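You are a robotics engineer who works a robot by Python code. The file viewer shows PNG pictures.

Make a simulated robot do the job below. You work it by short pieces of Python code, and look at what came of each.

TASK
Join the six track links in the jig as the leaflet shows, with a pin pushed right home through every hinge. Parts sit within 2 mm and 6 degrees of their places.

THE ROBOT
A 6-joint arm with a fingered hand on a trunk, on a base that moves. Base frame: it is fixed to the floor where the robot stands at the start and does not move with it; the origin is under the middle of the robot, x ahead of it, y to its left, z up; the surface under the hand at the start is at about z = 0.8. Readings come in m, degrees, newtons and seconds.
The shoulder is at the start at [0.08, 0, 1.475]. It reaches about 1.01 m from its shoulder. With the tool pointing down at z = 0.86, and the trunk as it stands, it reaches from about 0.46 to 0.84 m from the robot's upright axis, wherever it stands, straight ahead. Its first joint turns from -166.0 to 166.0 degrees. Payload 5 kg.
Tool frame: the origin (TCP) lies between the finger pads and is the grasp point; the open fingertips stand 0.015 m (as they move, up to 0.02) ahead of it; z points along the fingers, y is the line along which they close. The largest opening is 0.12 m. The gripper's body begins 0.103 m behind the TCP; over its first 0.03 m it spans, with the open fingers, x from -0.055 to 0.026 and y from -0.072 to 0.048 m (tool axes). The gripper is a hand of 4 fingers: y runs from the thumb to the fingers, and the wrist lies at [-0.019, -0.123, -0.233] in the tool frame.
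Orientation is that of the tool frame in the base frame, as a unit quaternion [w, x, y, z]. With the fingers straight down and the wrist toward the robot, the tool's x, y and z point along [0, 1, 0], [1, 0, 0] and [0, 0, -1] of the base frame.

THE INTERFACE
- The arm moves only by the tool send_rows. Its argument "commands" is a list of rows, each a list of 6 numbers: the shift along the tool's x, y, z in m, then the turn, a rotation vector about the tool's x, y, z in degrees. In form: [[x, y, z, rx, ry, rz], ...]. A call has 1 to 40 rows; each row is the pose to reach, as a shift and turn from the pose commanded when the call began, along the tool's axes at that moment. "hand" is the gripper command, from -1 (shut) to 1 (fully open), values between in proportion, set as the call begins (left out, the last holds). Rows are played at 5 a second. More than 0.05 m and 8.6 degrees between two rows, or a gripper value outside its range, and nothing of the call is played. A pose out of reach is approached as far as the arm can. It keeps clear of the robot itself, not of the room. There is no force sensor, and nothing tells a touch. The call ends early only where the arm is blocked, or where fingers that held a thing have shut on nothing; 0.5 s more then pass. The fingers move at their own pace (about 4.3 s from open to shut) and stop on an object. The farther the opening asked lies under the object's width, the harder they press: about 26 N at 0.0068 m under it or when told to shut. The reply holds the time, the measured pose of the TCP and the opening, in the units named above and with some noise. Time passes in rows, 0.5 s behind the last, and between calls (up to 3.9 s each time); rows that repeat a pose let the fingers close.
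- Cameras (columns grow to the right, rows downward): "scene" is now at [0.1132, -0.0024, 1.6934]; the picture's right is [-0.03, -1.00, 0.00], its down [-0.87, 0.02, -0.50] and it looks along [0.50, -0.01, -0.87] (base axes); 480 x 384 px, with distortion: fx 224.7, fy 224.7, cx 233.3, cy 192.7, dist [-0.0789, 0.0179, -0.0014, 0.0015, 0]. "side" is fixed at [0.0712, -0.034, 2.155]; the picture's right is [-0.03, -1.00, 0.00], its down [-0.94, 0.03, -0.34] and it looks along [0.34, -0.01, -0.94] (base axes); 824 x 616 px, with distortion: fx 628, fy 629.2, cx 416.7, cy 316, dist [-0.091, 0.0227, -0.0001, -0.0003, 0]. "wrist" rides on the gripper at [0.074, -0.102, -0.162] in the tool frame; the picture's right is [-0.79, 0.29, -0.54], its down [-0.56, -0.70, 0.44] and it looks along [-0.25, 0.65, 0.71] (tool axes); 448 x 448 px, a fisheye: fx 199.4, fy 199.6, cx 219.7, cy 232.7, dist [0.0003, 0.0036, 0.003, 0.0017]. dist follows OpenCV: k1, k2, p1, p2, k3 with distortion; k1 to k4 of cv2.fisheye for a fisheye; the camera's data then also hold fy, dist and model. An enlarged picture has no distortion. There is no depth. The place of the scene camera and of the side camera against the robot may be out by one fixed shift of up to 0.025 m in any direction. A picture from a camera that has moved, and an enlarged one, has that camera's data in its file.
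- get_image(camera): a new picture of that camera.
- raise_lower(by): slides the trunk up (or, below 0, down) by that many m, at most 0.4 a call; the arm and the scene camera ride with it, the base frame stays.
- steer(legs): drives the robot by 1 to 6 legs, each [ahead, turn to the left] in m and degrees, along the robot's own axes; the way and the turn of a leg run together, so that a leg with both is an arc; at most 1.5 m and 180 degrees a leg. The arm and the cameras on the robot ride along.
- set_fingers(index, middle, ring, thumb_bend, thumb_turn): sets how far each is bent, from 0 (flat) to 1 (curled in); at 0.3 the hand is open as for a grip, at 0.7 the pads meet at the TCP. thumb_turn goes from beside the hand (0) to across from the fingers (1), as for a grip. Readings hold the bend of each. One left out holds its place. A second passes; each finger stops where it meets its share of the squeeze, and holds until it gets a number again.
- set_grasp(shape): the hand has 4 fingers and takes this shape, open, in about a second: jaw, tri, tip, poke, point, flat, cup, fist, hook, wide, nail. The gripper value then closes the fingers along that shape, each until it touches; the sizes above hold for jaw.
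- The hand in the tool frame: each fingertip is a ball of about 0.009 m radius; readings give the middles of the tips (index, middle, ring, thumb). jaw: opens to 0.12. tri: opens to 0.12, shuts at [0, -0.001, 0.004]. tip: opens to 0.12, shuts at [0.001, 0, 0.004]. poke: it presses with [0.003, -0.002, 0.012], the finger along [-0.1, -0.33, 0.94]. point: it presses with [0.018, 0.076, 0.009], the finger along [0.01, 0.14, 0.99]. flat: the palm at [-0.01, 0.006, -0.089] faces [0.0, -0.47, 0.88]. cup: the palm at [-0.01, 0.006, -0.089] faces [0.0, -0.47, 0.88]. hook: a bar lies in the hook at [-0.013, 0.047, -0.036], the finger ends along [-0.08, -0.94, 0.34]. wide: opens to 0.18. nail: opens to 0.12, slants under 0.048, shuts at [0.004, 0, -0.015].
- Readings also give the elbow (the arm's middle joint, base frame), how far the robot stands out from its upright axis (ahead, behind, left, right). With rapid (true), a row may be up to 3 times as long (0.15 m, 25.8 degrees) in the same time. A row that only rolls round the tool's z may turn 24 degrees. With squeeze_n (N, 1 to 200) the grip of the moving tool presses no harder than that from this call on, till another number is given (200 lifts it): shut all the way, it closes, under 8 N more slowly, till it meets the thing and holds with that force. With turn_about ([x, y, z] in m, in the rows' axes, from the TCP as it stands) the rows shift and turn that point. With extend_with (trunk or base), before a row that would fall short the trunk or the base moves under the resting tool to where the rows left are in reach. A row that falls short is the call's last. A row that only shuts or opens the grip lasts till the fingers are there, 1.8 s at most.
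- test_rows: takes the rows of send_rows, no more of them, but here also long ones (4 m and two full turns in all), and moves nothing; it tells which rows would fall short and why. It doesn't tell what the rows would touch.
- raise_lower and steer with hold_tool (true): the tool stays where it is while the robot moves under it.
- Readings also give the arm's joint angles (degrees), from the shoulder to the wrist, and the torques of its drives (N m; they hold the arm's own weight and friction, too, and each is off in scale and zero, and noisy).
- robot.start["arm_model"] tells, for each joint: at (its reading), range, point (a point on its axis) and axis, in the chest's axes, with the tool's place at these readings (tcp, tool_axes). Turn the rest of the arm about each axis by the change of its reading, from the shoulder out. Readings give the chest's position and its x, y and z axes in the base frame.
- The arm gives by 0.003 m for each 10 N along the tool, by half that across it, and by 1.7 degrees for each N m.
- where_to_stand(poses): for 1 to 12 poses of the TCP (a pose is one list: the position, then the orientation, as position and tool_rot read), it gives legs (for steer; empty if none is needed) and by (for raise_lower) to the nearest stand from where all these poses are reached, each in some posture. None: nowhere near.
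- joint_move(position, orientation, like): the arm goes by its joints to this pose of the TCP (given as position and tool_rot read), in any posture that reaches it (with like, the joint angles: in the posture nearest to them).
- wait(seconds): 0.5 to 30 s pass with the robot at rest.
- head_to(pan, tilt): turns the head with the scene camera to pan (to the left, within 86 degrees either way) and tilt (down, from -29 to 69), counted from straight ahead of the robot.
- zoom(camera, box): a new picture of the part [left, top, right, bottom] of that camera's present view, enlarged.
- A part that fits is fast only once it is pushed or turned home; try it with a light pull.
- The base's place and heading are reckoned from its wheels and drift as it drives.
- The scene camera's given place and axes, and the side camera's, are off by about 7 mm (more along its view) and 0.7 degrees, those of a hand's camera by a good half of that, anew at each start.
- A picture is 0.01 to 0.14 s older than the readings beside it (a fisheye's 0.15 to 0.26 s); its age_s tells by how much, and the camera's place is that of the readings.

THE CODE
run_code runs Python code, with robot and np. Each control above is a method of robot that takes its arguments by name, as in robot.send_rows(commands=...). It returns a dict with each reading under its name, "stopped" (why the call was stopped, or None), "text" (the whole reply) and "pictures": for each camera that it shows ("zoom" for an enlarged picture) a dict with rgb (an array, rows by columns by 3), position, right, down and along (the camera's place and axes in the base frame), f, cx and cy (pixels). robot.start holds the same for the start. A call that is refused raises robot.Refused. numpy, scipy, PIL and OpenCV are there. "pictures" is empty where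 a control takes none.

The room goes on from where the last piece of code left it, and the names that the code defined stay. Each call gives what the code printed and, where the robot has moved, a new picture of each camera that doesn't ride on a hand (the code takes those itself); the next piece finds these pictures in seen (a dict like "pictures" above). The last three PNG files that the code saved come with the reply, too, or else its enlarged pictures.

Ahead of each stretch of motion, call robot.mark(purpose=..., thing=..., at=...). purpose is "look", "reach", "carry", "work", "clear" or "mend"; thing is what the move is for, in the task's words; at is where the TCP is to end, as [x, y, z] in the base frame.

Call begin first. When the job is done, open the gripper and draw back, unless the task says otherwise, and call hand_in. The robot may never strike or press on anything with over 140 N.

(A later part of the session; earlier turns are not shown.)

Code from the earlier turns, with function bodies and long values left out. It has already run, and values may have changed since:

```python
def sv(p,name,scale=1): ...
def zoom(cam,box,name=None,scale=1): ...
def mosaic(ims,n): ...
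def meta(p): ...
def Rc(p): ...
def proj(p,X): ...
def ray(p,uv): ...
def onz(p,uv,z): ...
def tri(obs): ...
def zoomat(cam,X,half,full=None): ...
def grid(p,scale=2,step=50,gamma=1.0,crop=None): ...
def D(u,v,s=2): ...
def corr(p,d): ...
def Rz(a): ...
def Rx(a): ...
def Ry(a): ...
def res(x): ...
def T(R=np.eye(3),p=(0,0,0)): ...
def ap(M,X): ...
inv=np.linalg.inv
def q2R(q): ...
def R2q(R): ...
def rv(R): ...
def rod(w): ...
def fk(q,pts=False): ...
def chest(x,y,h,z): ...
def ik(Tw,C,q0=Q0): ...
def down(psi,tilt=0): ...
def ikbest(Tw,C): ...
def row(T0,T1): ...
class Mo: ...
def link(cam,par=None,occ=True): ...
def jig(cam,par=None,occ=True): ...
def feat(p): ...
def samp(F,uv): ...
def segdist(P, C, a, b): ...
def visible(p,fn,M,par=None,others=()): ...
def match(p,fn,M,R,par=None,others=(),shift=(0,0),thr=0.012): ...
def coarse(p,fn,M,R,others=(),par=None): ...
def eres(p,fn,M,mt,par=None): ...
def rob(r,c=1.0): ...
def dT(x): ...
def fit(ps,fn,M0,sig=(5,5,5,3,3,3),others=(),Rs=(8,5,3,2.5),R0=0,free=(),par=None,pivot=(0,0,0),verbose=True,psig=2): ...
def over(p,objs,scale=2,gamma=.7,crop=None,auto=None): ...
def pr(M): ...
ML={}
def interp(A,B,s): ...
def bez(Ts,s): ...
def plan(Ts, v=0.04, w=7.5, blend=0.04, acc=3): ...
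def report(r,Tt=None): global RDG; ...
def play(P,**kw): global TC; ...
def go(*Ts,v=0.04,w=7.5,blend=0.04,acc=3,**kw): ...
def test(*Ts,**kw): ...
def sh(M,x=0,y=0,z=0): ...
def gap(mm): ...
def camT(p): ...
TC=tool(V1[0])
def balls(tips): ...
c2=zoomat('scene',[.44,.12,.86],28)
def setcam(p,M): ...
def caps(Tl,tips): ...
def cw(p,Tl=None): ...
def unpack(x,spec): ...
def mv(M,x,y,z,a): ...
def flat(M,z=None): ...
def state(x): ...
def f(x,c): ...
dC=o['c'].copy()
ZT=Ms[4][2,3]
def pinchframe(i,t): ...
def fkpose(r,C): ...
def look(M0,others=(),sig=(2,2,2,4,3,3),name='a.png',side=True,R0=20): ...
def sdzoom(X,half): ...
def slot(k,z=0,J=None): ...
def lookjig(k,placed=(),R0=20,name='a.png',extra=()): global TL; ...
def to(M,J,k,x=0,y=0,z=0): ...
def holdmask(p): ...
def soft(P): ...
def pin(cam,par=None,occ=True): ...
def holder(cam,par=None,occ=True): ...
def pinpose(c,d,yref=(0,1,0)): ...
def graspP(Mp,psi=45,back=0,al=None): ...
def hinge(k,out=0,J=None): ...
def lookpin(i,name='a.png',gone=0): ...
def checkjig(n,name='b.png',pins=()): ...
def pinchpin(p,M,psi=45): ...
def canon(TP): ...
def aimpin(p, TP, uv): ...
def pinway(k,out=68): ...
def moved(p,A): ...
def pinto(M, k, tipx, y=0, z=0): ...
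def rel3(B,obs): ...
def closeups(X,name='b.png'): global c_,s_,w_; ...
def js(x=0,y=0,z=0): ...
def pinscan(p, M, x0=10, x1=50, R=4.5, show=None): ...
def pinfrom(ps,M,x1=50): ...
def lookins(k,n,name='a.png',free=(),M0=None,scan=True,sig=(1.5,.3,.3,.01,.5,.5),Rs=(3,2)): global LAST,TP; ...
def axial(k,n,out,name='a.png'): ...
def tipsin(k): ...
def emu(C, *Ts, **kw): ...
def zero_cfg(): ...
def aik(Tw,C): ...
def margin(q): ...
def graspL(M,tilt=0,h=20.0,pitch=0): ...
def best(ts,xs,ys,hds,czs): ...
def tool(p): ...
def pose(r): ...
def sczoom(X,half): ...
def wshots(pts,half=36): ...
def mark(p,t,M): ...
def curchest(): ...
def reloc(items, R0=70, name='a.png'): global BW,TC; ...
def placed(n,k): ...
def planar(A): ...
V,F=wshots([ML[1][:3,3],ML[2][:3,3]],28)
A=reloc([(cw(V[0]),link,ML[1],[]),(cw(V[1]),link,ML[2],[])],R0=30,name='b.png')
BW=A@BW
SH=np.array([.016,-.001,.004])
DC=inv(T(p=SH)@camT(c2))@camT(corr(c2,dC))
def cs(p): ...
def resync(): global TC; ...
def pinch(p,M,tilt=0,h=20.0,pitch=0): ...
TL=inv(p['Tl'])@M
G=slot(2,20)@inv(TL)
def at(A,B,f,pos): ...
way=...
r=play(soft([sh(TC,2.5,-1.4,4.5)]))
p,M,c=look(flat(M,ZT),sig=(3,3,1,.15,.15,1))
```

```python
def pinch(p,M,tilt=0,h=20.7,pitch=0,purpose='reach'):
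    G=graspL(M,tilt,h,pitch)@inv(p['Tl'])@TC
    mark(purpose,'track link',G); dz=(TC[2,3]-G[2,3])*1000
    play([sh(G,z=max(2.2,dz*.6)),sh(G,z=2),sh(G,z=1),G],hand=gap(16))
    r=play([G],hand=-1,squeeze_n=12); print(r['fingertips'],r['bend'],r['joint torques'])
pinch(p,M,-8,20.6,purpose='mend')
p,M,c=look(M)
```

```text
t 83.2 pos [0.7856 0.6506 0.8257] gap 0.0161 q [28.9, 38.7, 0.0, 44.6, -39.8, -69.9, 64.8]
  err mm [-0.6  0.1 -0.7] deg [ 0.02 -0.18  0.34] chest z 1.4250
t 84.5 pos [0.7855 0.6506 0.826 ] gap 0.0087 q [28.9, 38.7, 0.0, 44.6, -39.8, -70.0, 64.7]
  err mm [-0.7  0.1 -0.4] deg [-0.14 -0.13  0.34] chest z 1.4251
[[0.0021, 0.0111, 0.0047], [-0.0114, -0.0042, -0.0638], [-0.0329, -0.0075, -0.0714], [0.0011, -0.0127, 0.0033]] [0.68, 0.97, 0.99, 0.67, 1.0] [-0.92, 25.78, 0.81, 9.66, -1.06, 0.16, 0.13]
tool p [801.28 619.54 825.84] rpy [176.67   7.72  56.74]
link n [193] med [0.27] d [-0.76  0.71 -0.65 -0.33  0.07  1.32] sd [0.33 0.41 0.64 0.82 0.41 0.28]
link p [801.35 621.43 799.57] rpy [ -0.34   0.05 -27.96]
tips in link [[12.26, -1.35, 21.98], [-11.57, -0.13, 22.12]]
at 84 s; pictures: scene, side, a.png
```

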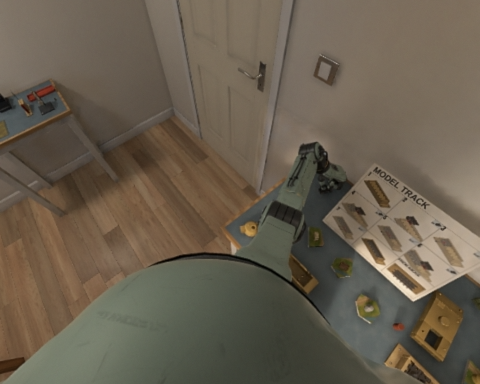

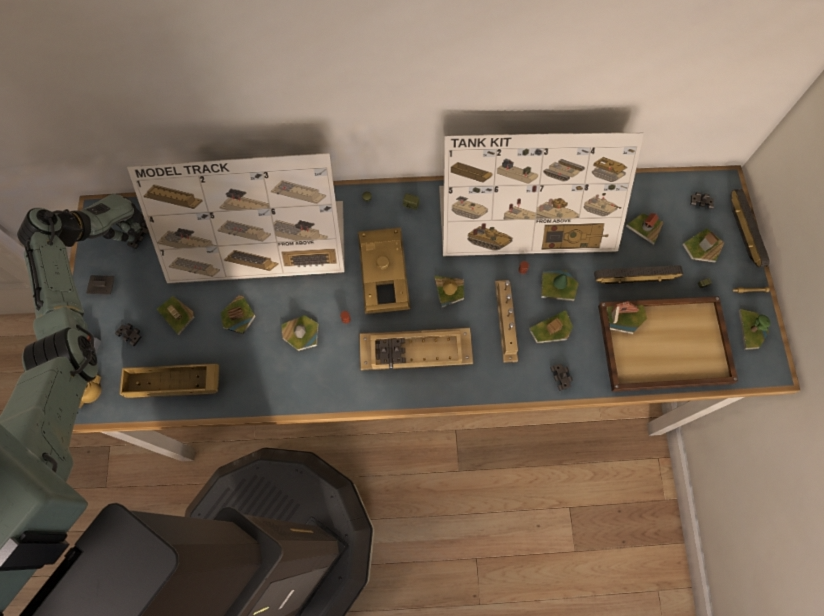

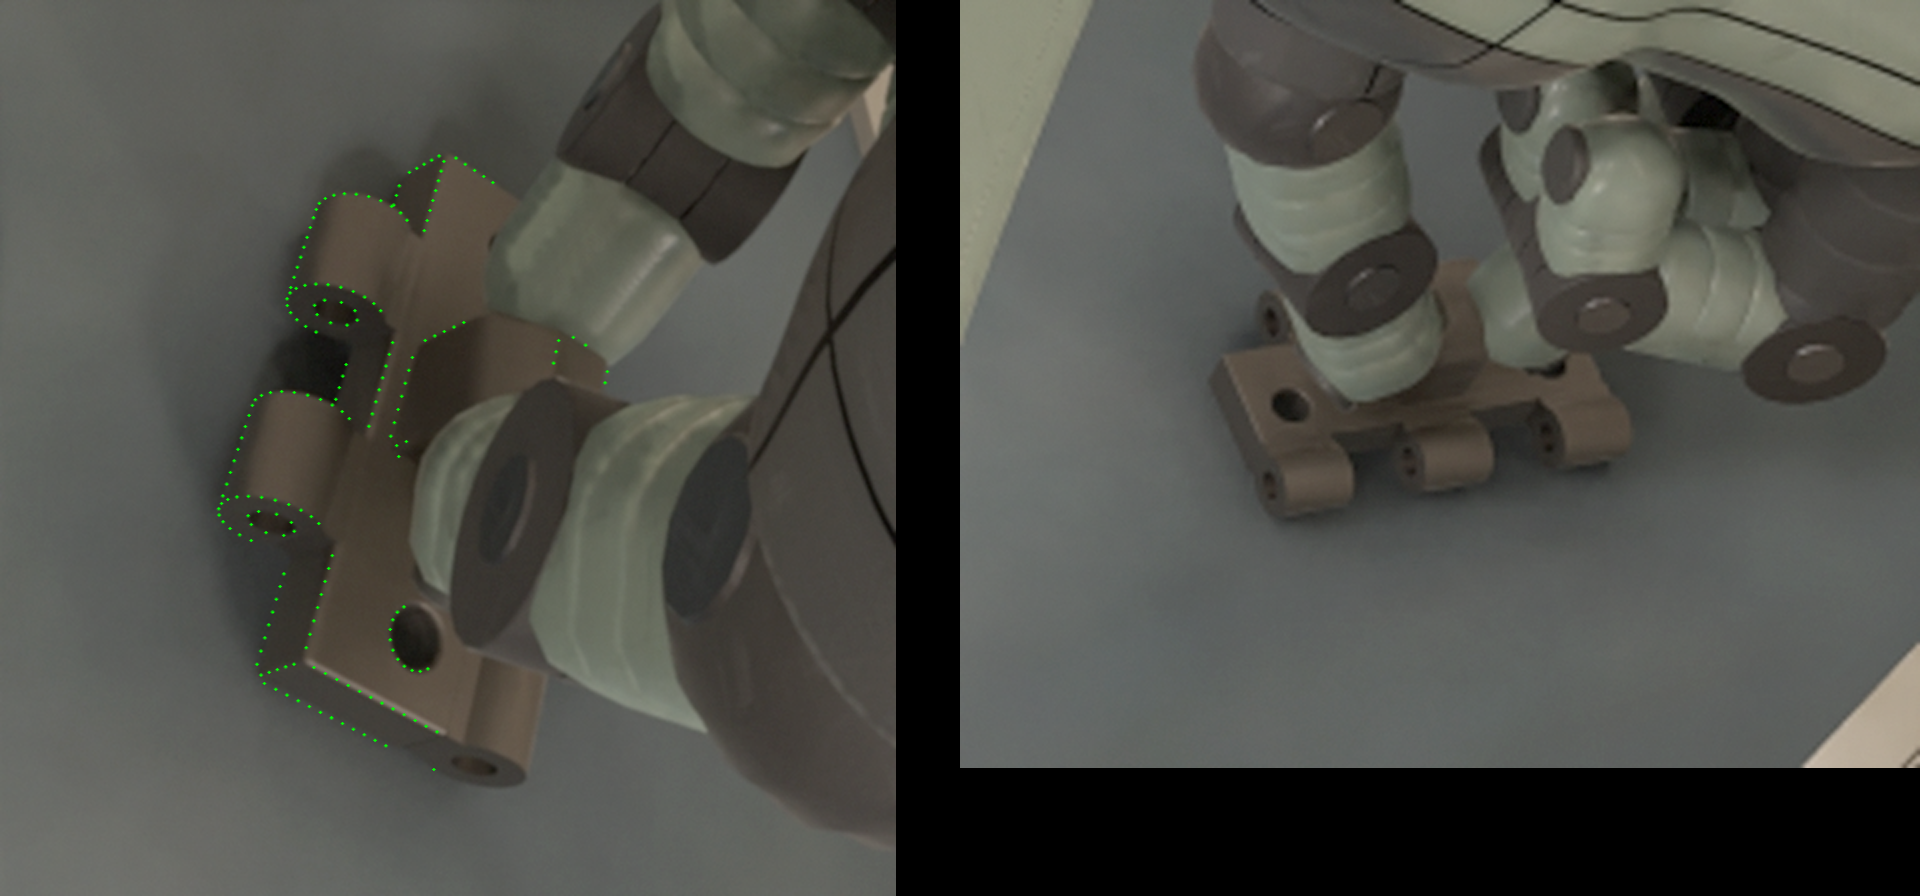

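```python
TL=inv(p['Tl'])@M
G=sh(TC,-6,6,35)
mark('carry','track link',slot(2,20)@inv(TL))
r=go(G,v=0.015,acc=2); print(r['fingertips'])
p,M,c=look(TC@TL)
```

```text
t 86.0 pos [0.7802 0.6574 0.8623] gap 0.0001 q [28.2, 36.7, 0.0, 54.3, -38.5, -76.4, 60.3]
  err mm [0.1 1.1 0.9] deg [ 0.02 -0.18  0.34] chest z 1.4250
  STOPPED stopped in row 4: the held thing left the tool; the commanded pose is now the measured one
time_s: 86.0
position: [0.7802, 0.6574, 0.8623]
tool_rot: [0.058, 0.871, 0.486, -0.045]
finger_gap: 0.0001
shape: tip
bend: [0.69, 0.94, 0.96, 0.7, 1.0]
fingertips: [[0.0034, 0.0037, 0.0046], [-0.0113, -0.0028, -0.0579], [-0.0333, -0.0081, -0.067], [-0.0007, -0.0094, 0.0034]]
joint angles: [28.2, 36.7, 0.0, 54.3, -38.5, -76.4, 60.3]
joint torques: [-0.74, 25.98, 1.24, 10.48, -1.17, 0.3, 0.02]
elbow: [0.3657, 0.5836, 1.1249]
joints allow a turn about the tool's z of: [20.0, -110.0]
trunk travel left (down, up): [-0.704, 0.136]
robot x, y, heading: [0.0772, 0.3961, 55.0]
stands out: [0.725, 0.296, 0.338, 0.474]
chest position: [0.0757, 0.3947, 1.425]
chest axes: [[0.5736, 0.8191, 0.0], [-0.8191, 0.5736, 0.0001], [0.0001, 0.0, 1.0]]
head pan, tilt: [-1.5, 60.1]
stopped in row 4: the held thing left the tool; the commanded pose is now the measured one
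Traceback (most recent call last):
  File "code59", line 5, in <module>
    r=go(G,v=0.015,acc=2); print(r['fingertips'])
RuntimeError: stopped
at 86 s; pictures: scene, side
```

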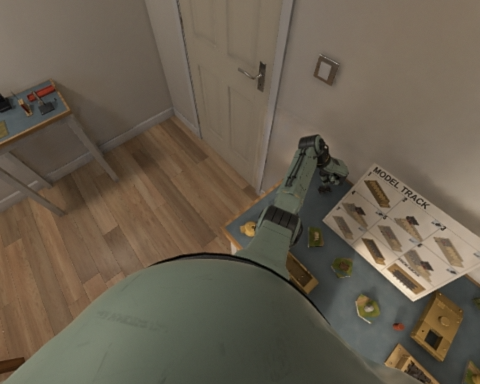

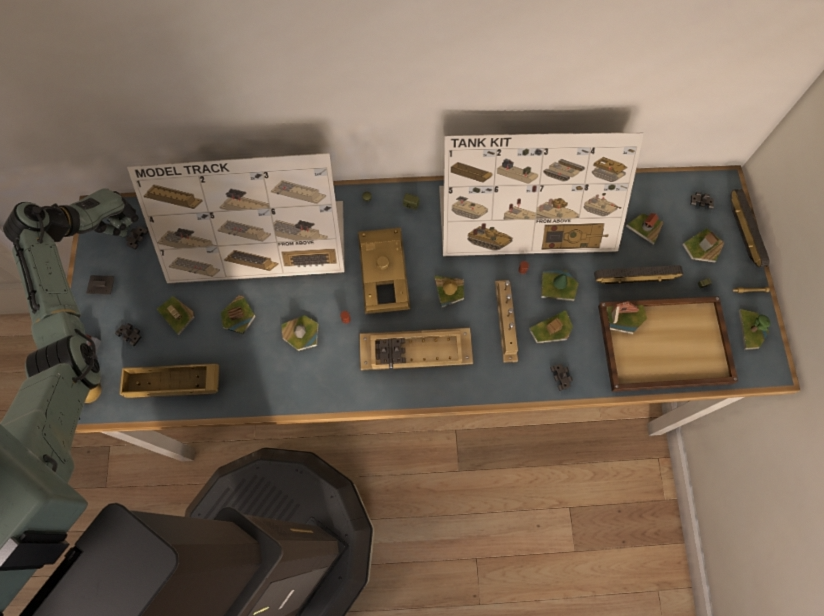

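```python
resync()
p,M,c=look(flat(M,ZT),sig=(8,8,1,.15,.15,8),R0=50)
```

```text
p [795.02 626.91 862.3 ] rpy [176.69   7.74  56.78] 
 p [794.81 624.71 860.65] rpy [176.71   7.77  56.86] 
 p [794.66 625.72 862.84] rpy [176.76   7.69  56.78]
chest p [  84.67  380.48 1425.  ] rpy [ 0.    0.   53.68]
tool p [794.79 624.61 860.65] rpy [176.72   7.77  56.86]
link n [373] med [0.27] d [-0.95 -0.1  -0.08  0.02  0.    1.31] sd [0.2  0.21 0.39 0.14 0.13 0.15]
link p [800.46 621.8  799.12] rpy [  0.02   0.   -26.64]
tips in link [[-2.09, 2.3, 56.73], [-15.61, -0.19, 57.72]]
at 89 s; pictures: a.png
```

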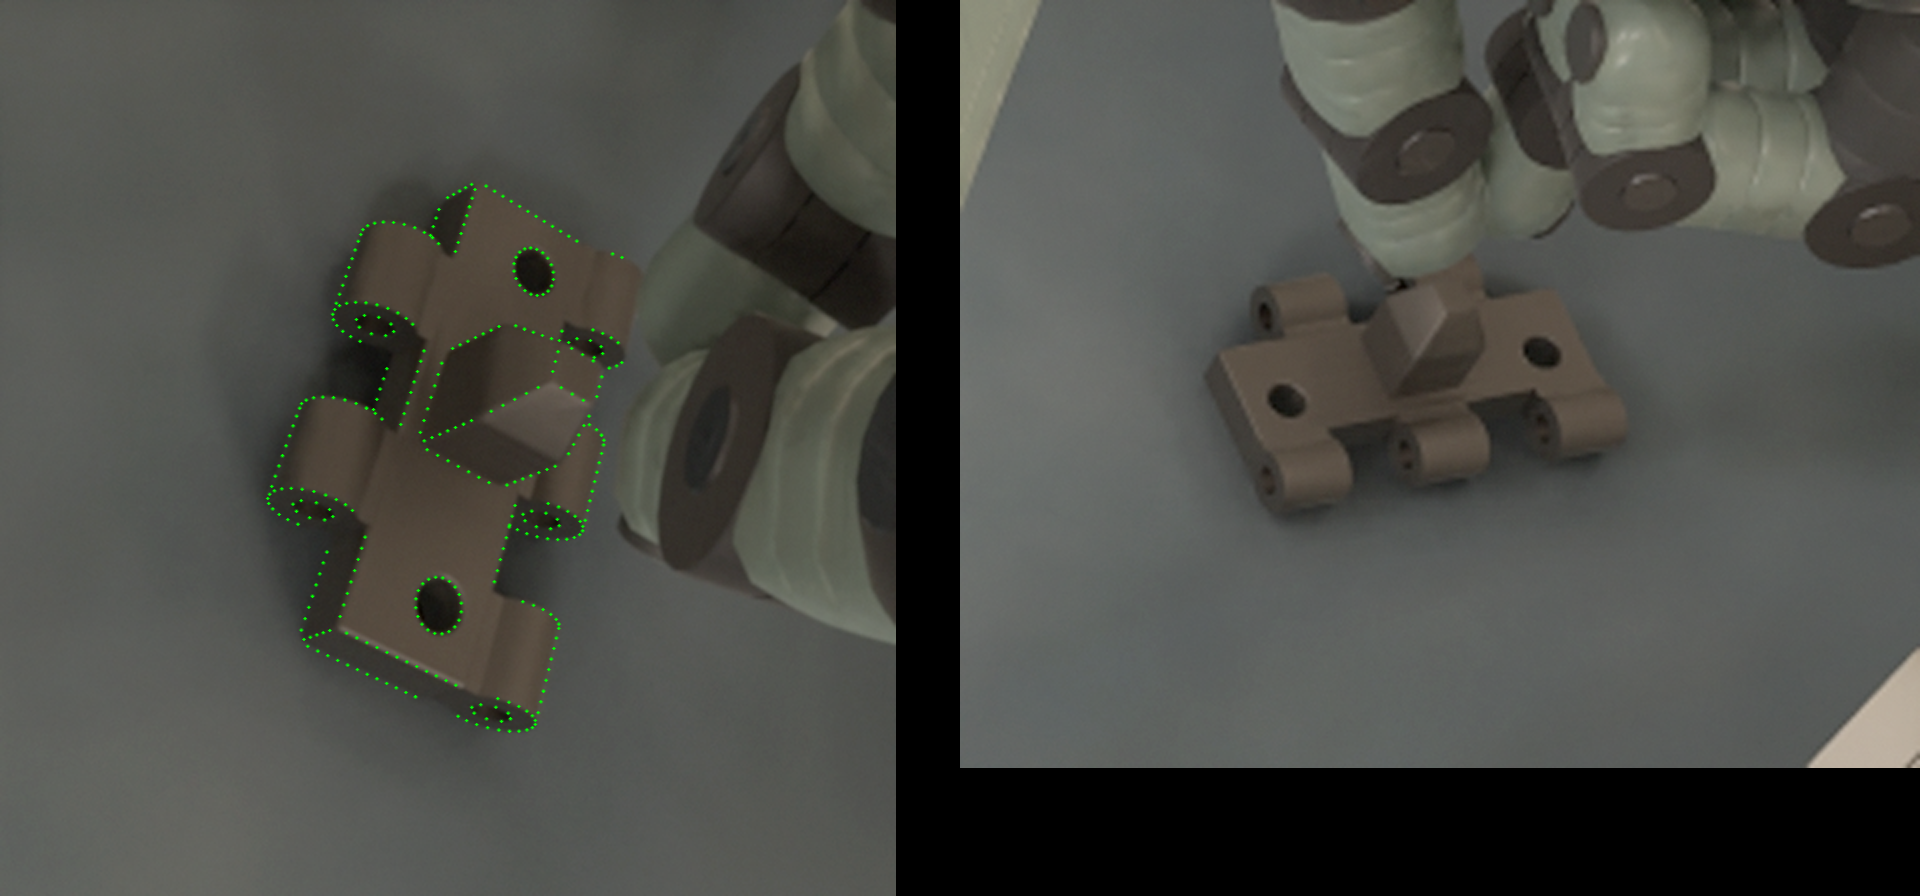

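```python
ML[1]=flat(M,ZT)
G=sh(graspL(M,-4,19.2)@inv(p['Tl'])@TC,z=4)
mark('mend','track link',G)
r=play([sh(G,-2,2,31),sh(G,0,0,27),sh(G,z=22),sh(G,z=17),sh(G,z=11),sh(G,z=6),sh(G,z=2),sh(G,z=.4),G],hand=gap(17)); print(r['fingertips'],r['joint torques'])
p,M,c=look(ML[1],sig=(2,2,1,.15,.15,1))
```

```text
t 91.3 pos [0.7848 0.6543 0.8273] gap 0.0197 q [29.8, 34.6, 0.0, 52.5, -36.4, -68.5, 61.6]
  err mm [-0.1  1.2 -0.2] deg [ 0.04 -0.   -0.24] chest z 1.4250
[[0.0008, 0.0194, 0.0051], [-0.0109, -0.004, -0.0564], [-0.0325, -0.0085, -0.0659], [-0.0002, -0.0193, 0.0032]] [-0.54, 26.12, 0.52, 10.38, -1.14, 0.54, 0.08]
tool p [800.65 623.82 827.54] rpy [177.09   3.6   58.96]
link n [218] med [0.32] d [ 0.55  2.32 -0.23  0.02 -0.01 -0.12] sd [0.29 0.24 0.47 0.14 0.14 0.19]
link p [802.   623.63 798.97] rpy [  0.02  -0.01 -26.76]
tips in link [[18.33, -1.36, 24.41], [-20.38, 0.53, 24.41]]
at 91 s; pictures: scene, side, a.png
```

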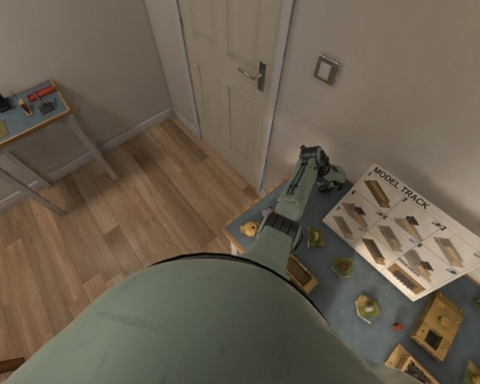

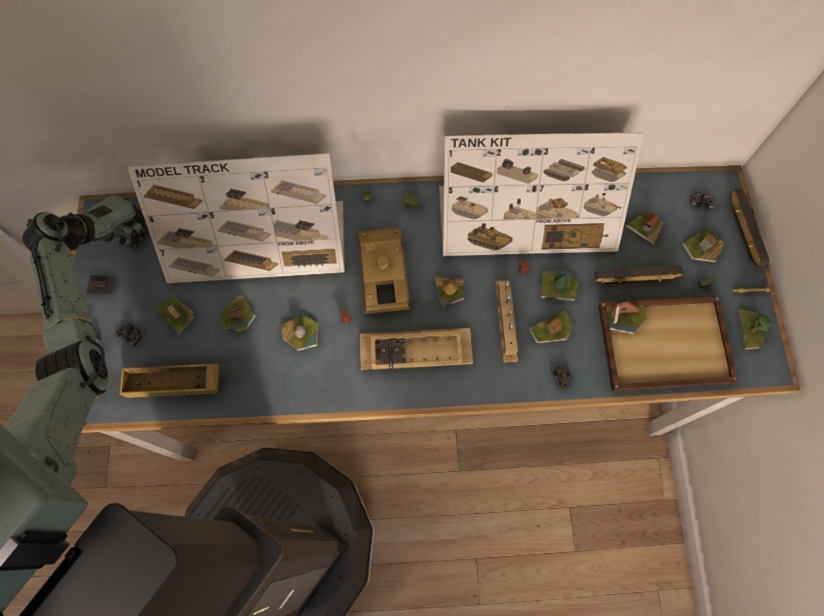

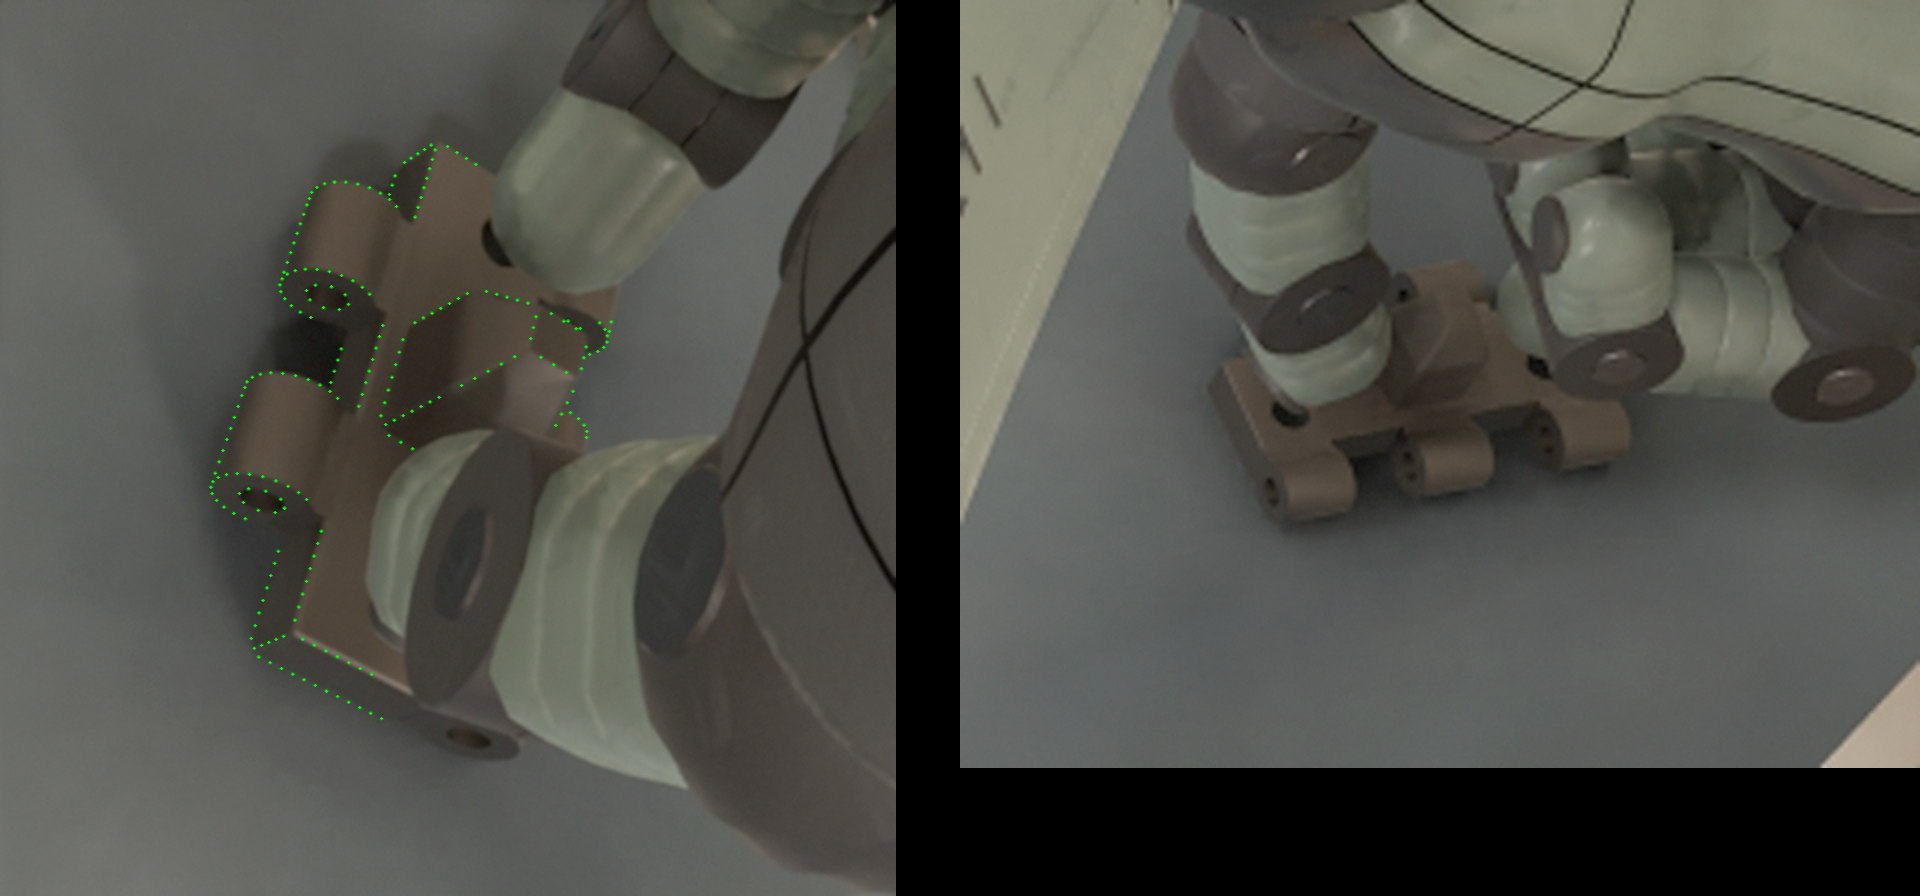

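```python
def pinch(p,M,tilt=0,h=19.0,pitch=0,purpose='reach'):
    G=graspL(M,tilt,h,pitch)@inv(p['Tl'])@TC
    mark(purpose,'track link',G); dz=(TC[2,3]-G[2,3])*1000
    r=play([sh(G,z=max(3,dz*.7)),sh(G,z=2.5),sh(G,z=1),G],hand=gap(13.5)); print(r['fingertips'],r['joint torques'])
    look(M,sig=(2,2,1,.3,.3,2),name='b.png')
    r=play([G],hand=-1,squeeze_n=12); print(r['fingertips'],r['bend'],r['joint torques'])
pinch(p,M,-4,19.0,purpose='mend')
p,M,c=look(M)
```

```text
t 92.5 pos [0.7856 0.6542 0.8253] gap 0.0160 q [29.9, 34.9, 0.0, 51.1, -36.6, -67.6, 62.2]
  err mm [0.1 1.7 2.8] deg [ 0.2  -0.3  -0.18] chest z 1.4251
[[0.0024, 0.0156, 0.0058], [-0.0115, -0.0039, -0.0567], [-0.0325, -0.0085, -0.0659], [0.0004, -0.0154, 0.0028]] [-0.58, 24.6, 1.02, 10.3, -1.11, 0.43, 0.11]
tool p [798.85 622.74 822.32] rpy [177.24   3.64  59.06]
link n [198] med [0.37] d [-2.2  -1.88 -0.39  0.02  0.01  0.03] sd [0.28 0.24 0.48 0.26 0.24 0.2 ]
link p [799.2  622.95 798.59] rpy [  0.03  -0.   -26.73]
tips in link [[15.76, 0.57, 18.55], [-15.41, 0.96, 20.18]]
t 93.2 pos [0.7856 0.654  0.8253] gap 0.0130 q [29.9, 34.9, 0.0, 51.1, -36.6, -67.6, 62.2]
  err mm [0.1 1.5 2.8] deg [ 0.2  -0.3  -0.18] chest z 1.4251
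[[0.0033, 0.0125, 0.0032], [-0.0113, -0.0044, -0.0641], [-0.0334, -0.008, -0.0722], [-0.0001, -0.0136, 0.0034]] [0.68, 0.97, 0.99, 0.67, 1.0] [-0.52, 25.62, 1.14, 9.79, -1.12, 0.46, 0.11]
tool p [798.82 622.63 822.32] rpy [177.24   3.64  59.04]
link n [184] med [0.33] d [-1.66 -1.76 -0.23  0.07  0.1   0.73] sd [0.35 0.35 0.65 0.73 0.45 0.25]
link p [799.71 622.83 798.74] rpy [  0.09   0.09 -26.03]
tips in link [[12.11, 1.48, 20.8], [-14.15, 0.25, 19.52]]
at 93 s; pictures: scene, side, b.png, a.png
```

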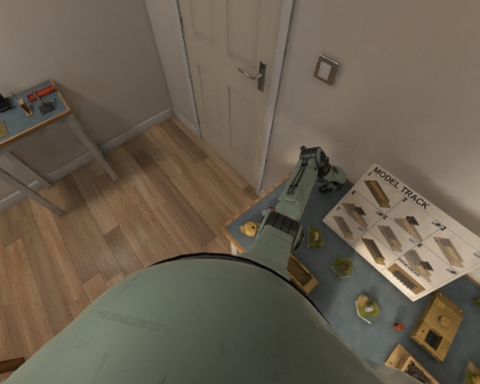

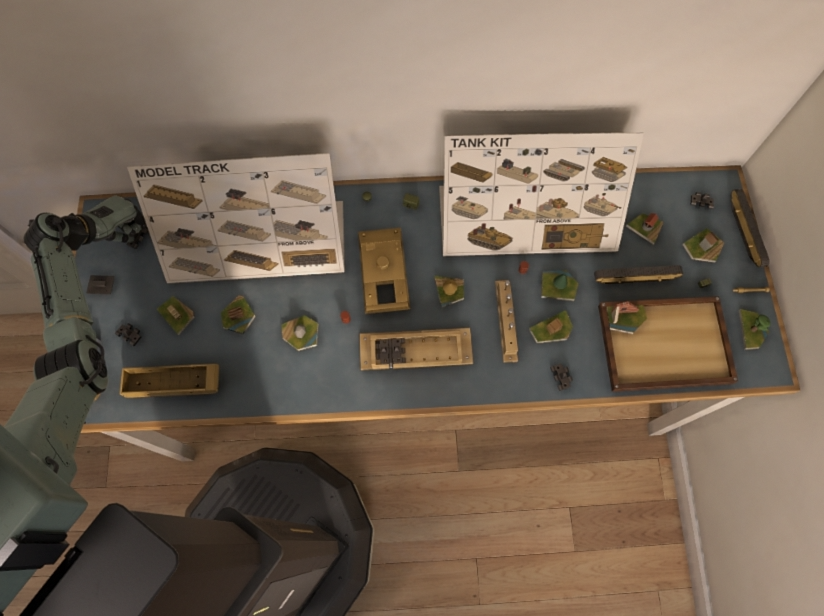

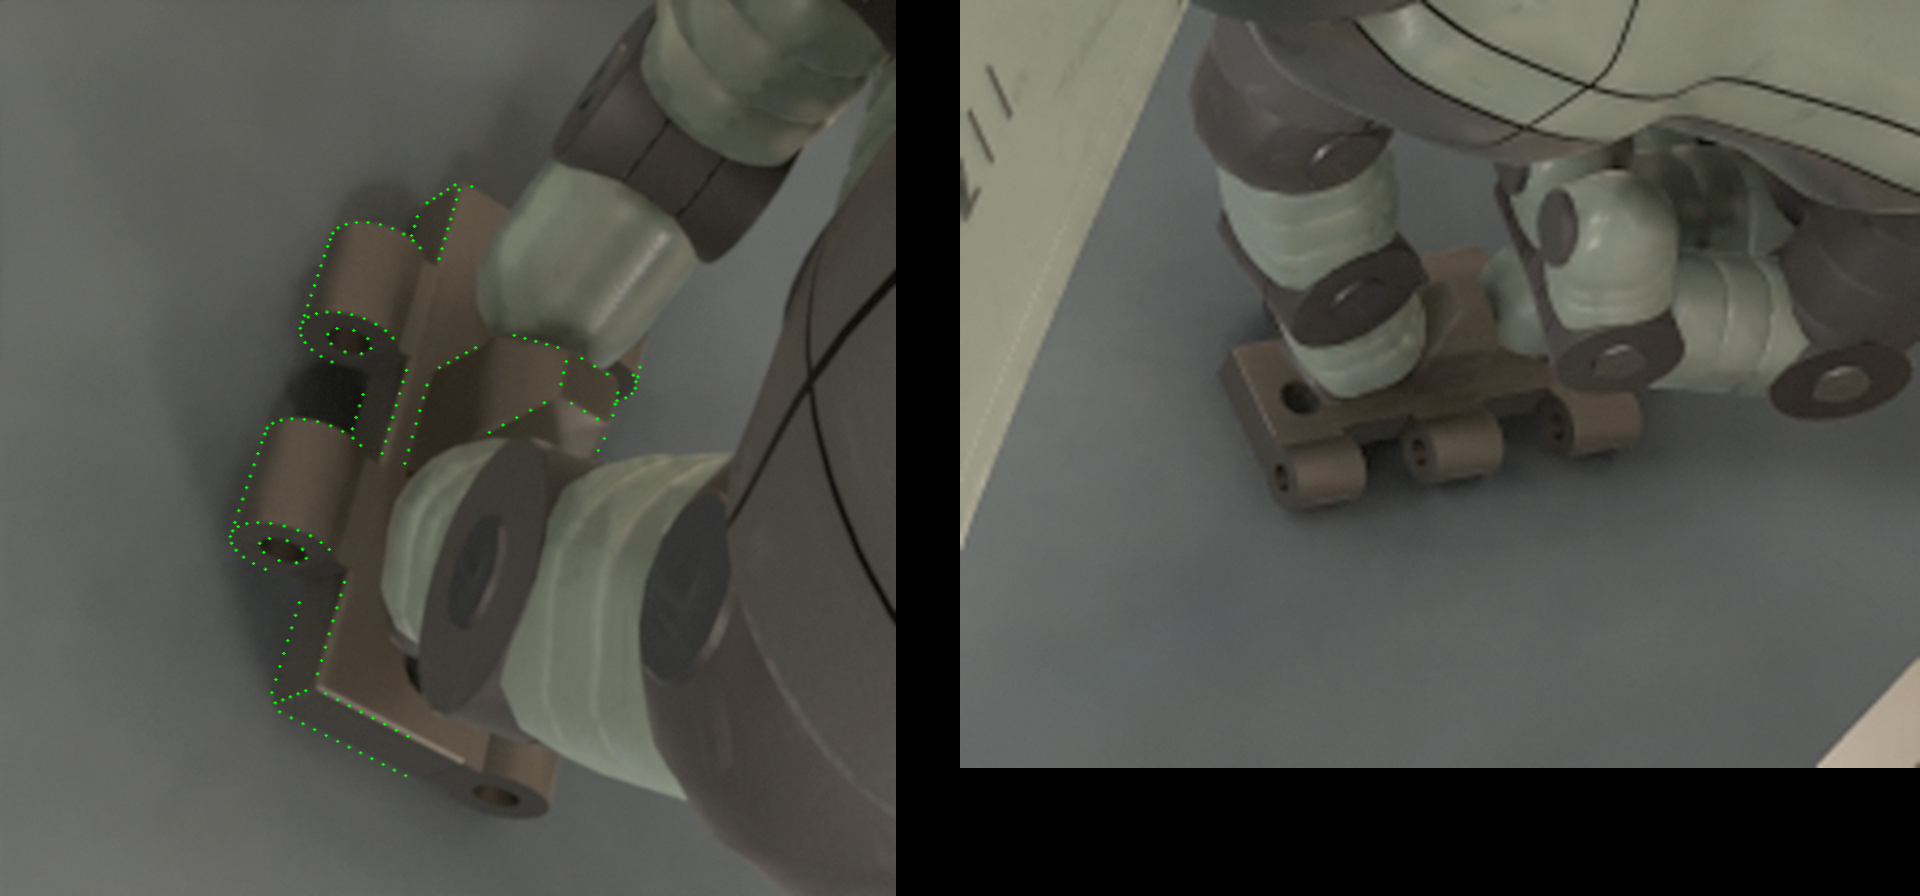

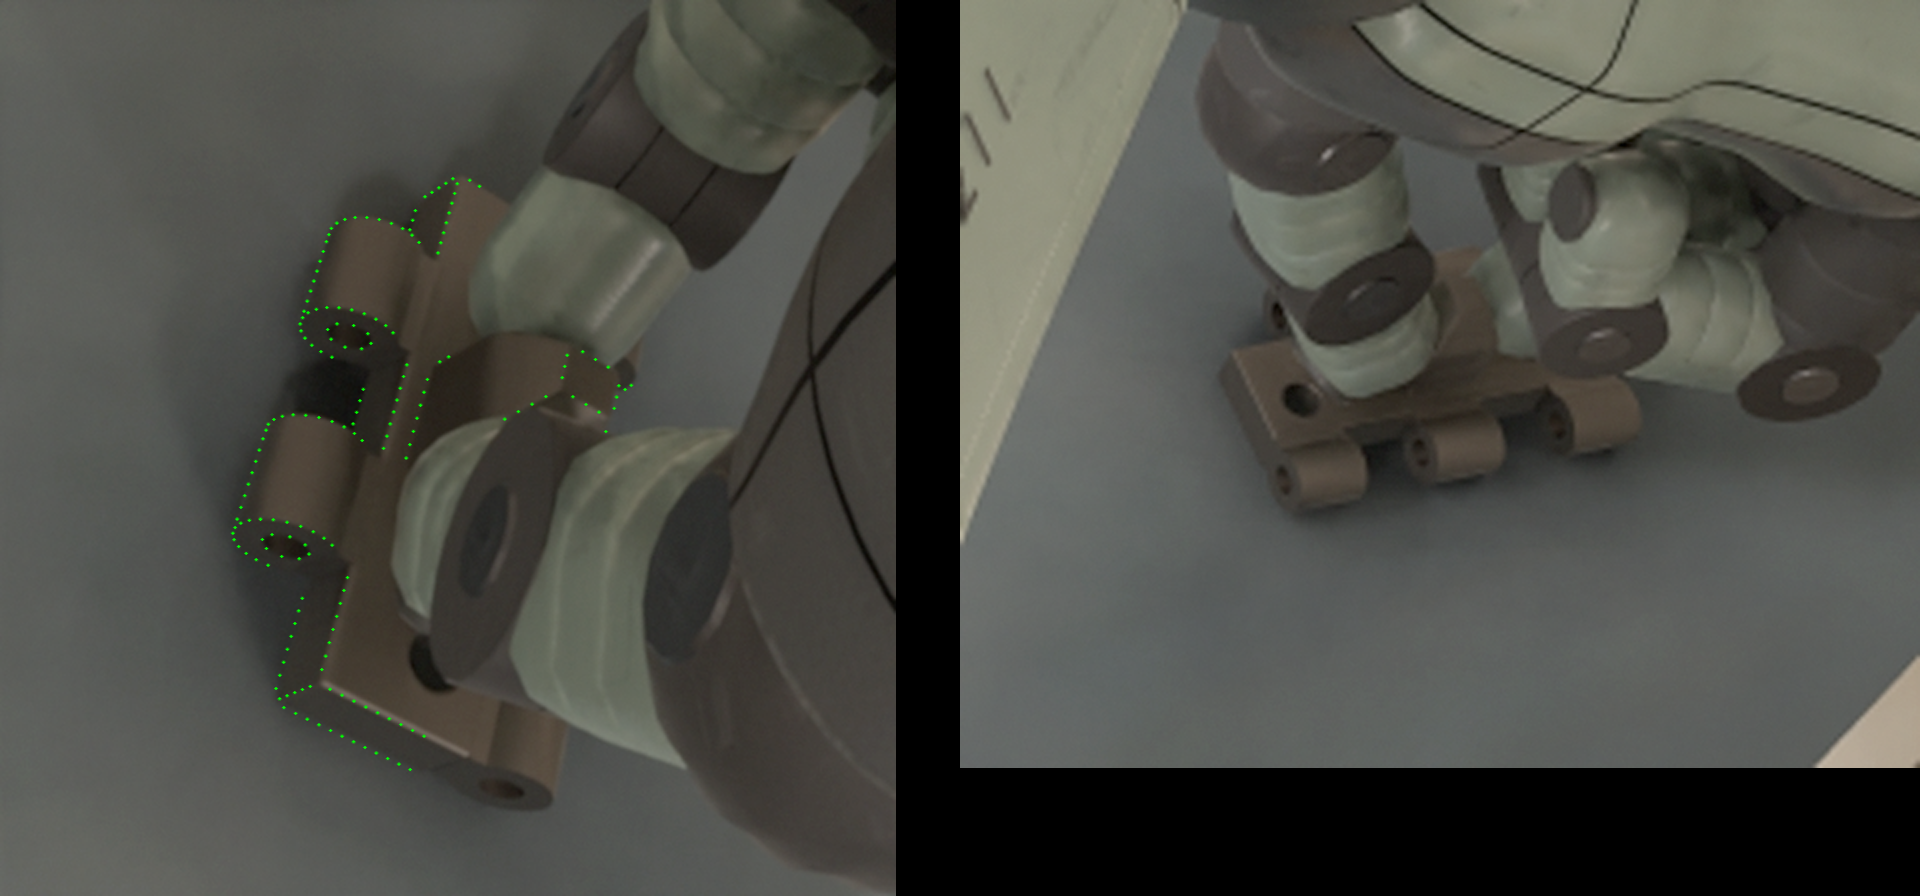

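```python
TL=inv(p['Tl'])@M
mark('carry','track link',slot(2,20)@inv(TL))
r=play([sh(TC,z=z) for z in (.3,.8,1.5,3,5)]); print(r['fingertips'],r['bend'],r['joint torques'])
p,M,c=look(TC@TL)
```

```text
t 94.7 pos [0.7865 0.6532 0.8287] gap 0.0116 q [29.9, 34.8, 0.0, 52.1, -36.4, -68.3, 61.6]
  err mm [1.  0.6 1.2] deg [ 0.04 -0.26 -0.34] chest z 1.4250
[[0.0033, 0.0125, 0.0032], [-0.011, -0.003, -0.069], [-0.0322, -0.0059, -0.0765], [-0.0001, -0.0136, 0.0034]] [0.67, 1.0, 1.0, 0.67, 1.0] [-0.9, 25.23, 1.11, 10.25, -1.08, 0.32, 0.07]
tool p [799.77 623.14 827.82] rpy [177.13   3.58  58.95]
link n [179] med [0.37] d [-1.13  0.76 -0.5   0.38  1.22  1.42] sd [0.4  0.4  0.73 0.78 0.48 0.29]
link p [800.08 623.49 803.47] rpy [  0.2    1.45 -24.41]
tips in link [[12.23, 1.28, 21.9], [-14.01, 0.82, 19.94]]
at 95 s; pictures: scene, side, a.png
```

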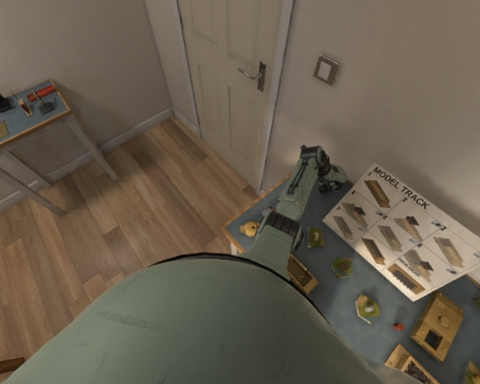

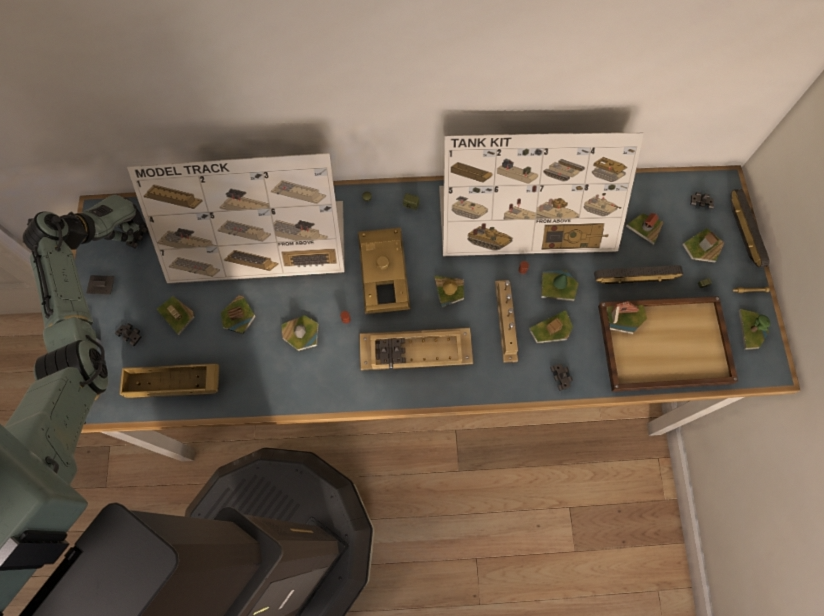

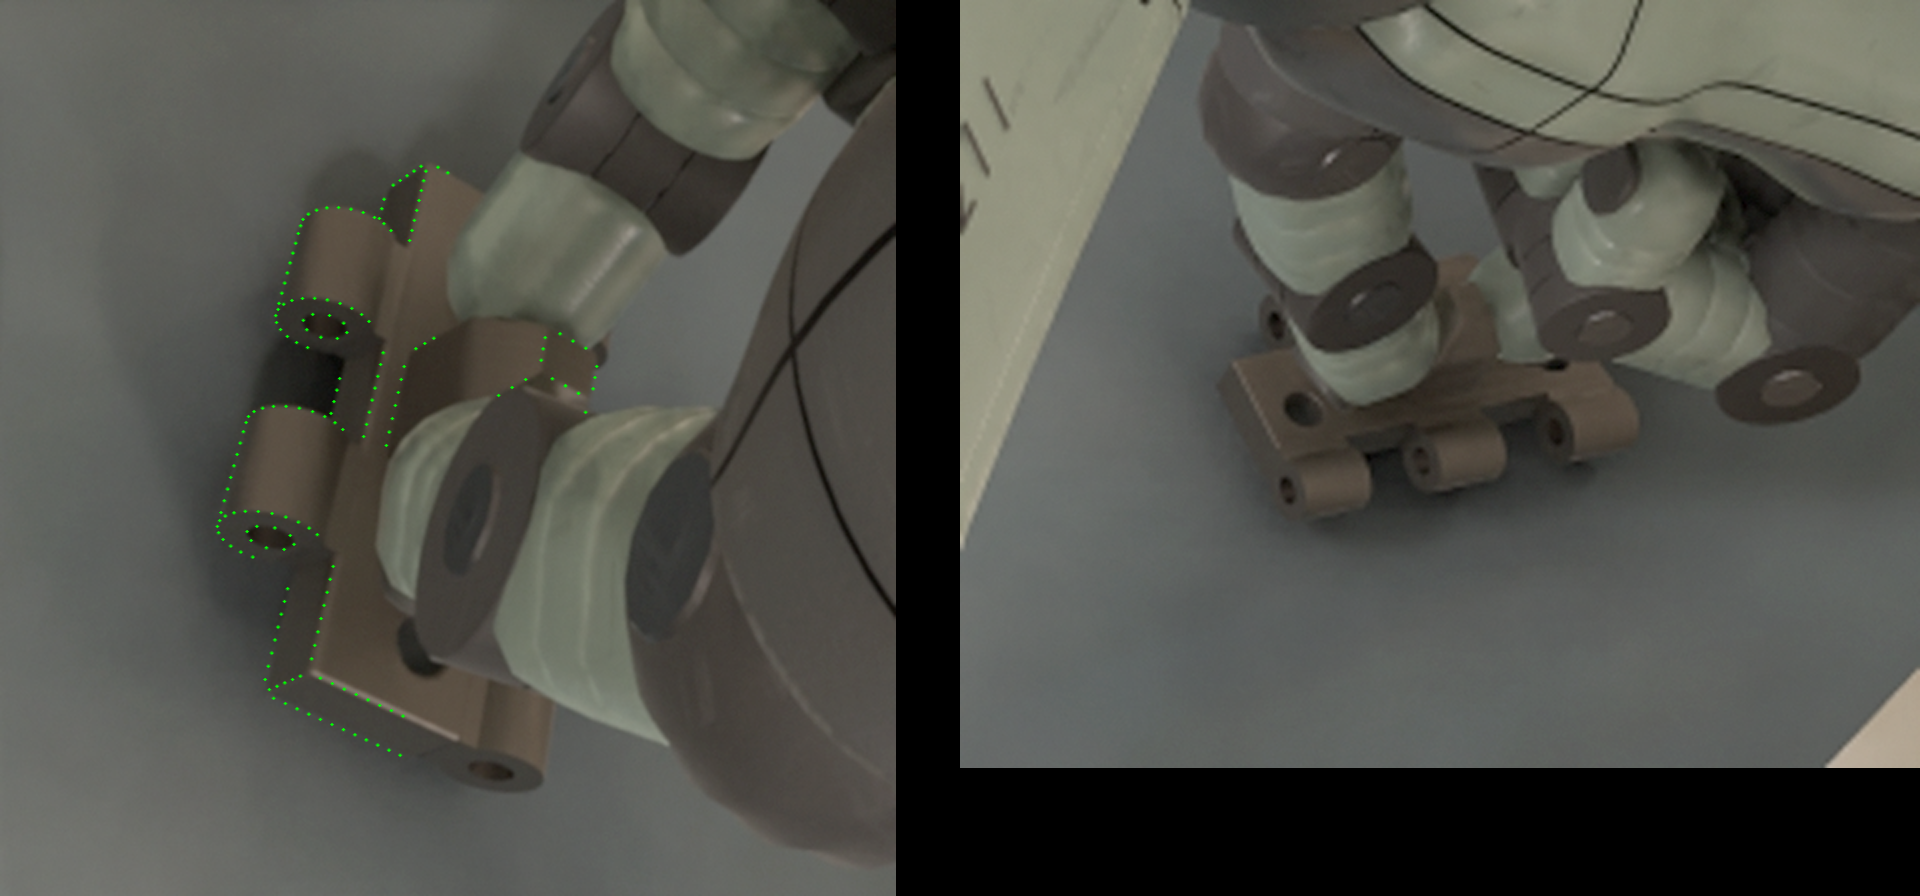

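```python
TL=inv(p['Tl'])@M
r=go(sh(TC,-8,5,18),v=0.004,acc=2); print(r['fingertips'],r['bend'],r['joint torques'])
p,M,c=look(TC@TL); print(pr(inv(TL)@inv(p['Tl'])@M))
```

```text
t 96.2 pos [0.7777 0.659  0.8454] gap 0.0117 q [29.2, 33.6, 0.0, 57.4, -35.4, -72.5, 59.3]
  err mm [ 0.3  1.6 -0.1] deg [ 0.12  0.32 -0.11] chest z 1.4251
[[0.0033, 0.0125, 0.0032], [-0.011, -0.003, -0.069], [-0.0337, -0.005, -0.0782], [0.0007, -0.013, 0.0023]] [0.67, 1.0, 1.0, 0.66, 1.0] [-0.1, 25.23, 1.09, 10.83, -1.07, 0.47, 0.06]
tool p [792.89 628.49 844.89] rpy [177.72   3.97  59.03]
link n [189] med [0.28] d [-0.23  2.23 -0.53  0.02  0.08 -2.41] sd [0.33 0.35 0.63 0.78 0.43 0.23]
link p [793.09 629.33 820.66] rpy [ -0.19   1.78 -26.54]
tips in link [[12.35, 1.2, 21.7], [-13.28, 0.59, 20.97]]
p [-0.05  0.54  0.13] rpy [ 0.01 -0.29 -2.16]
at 96 s; pictures: scene, side, a.png
```

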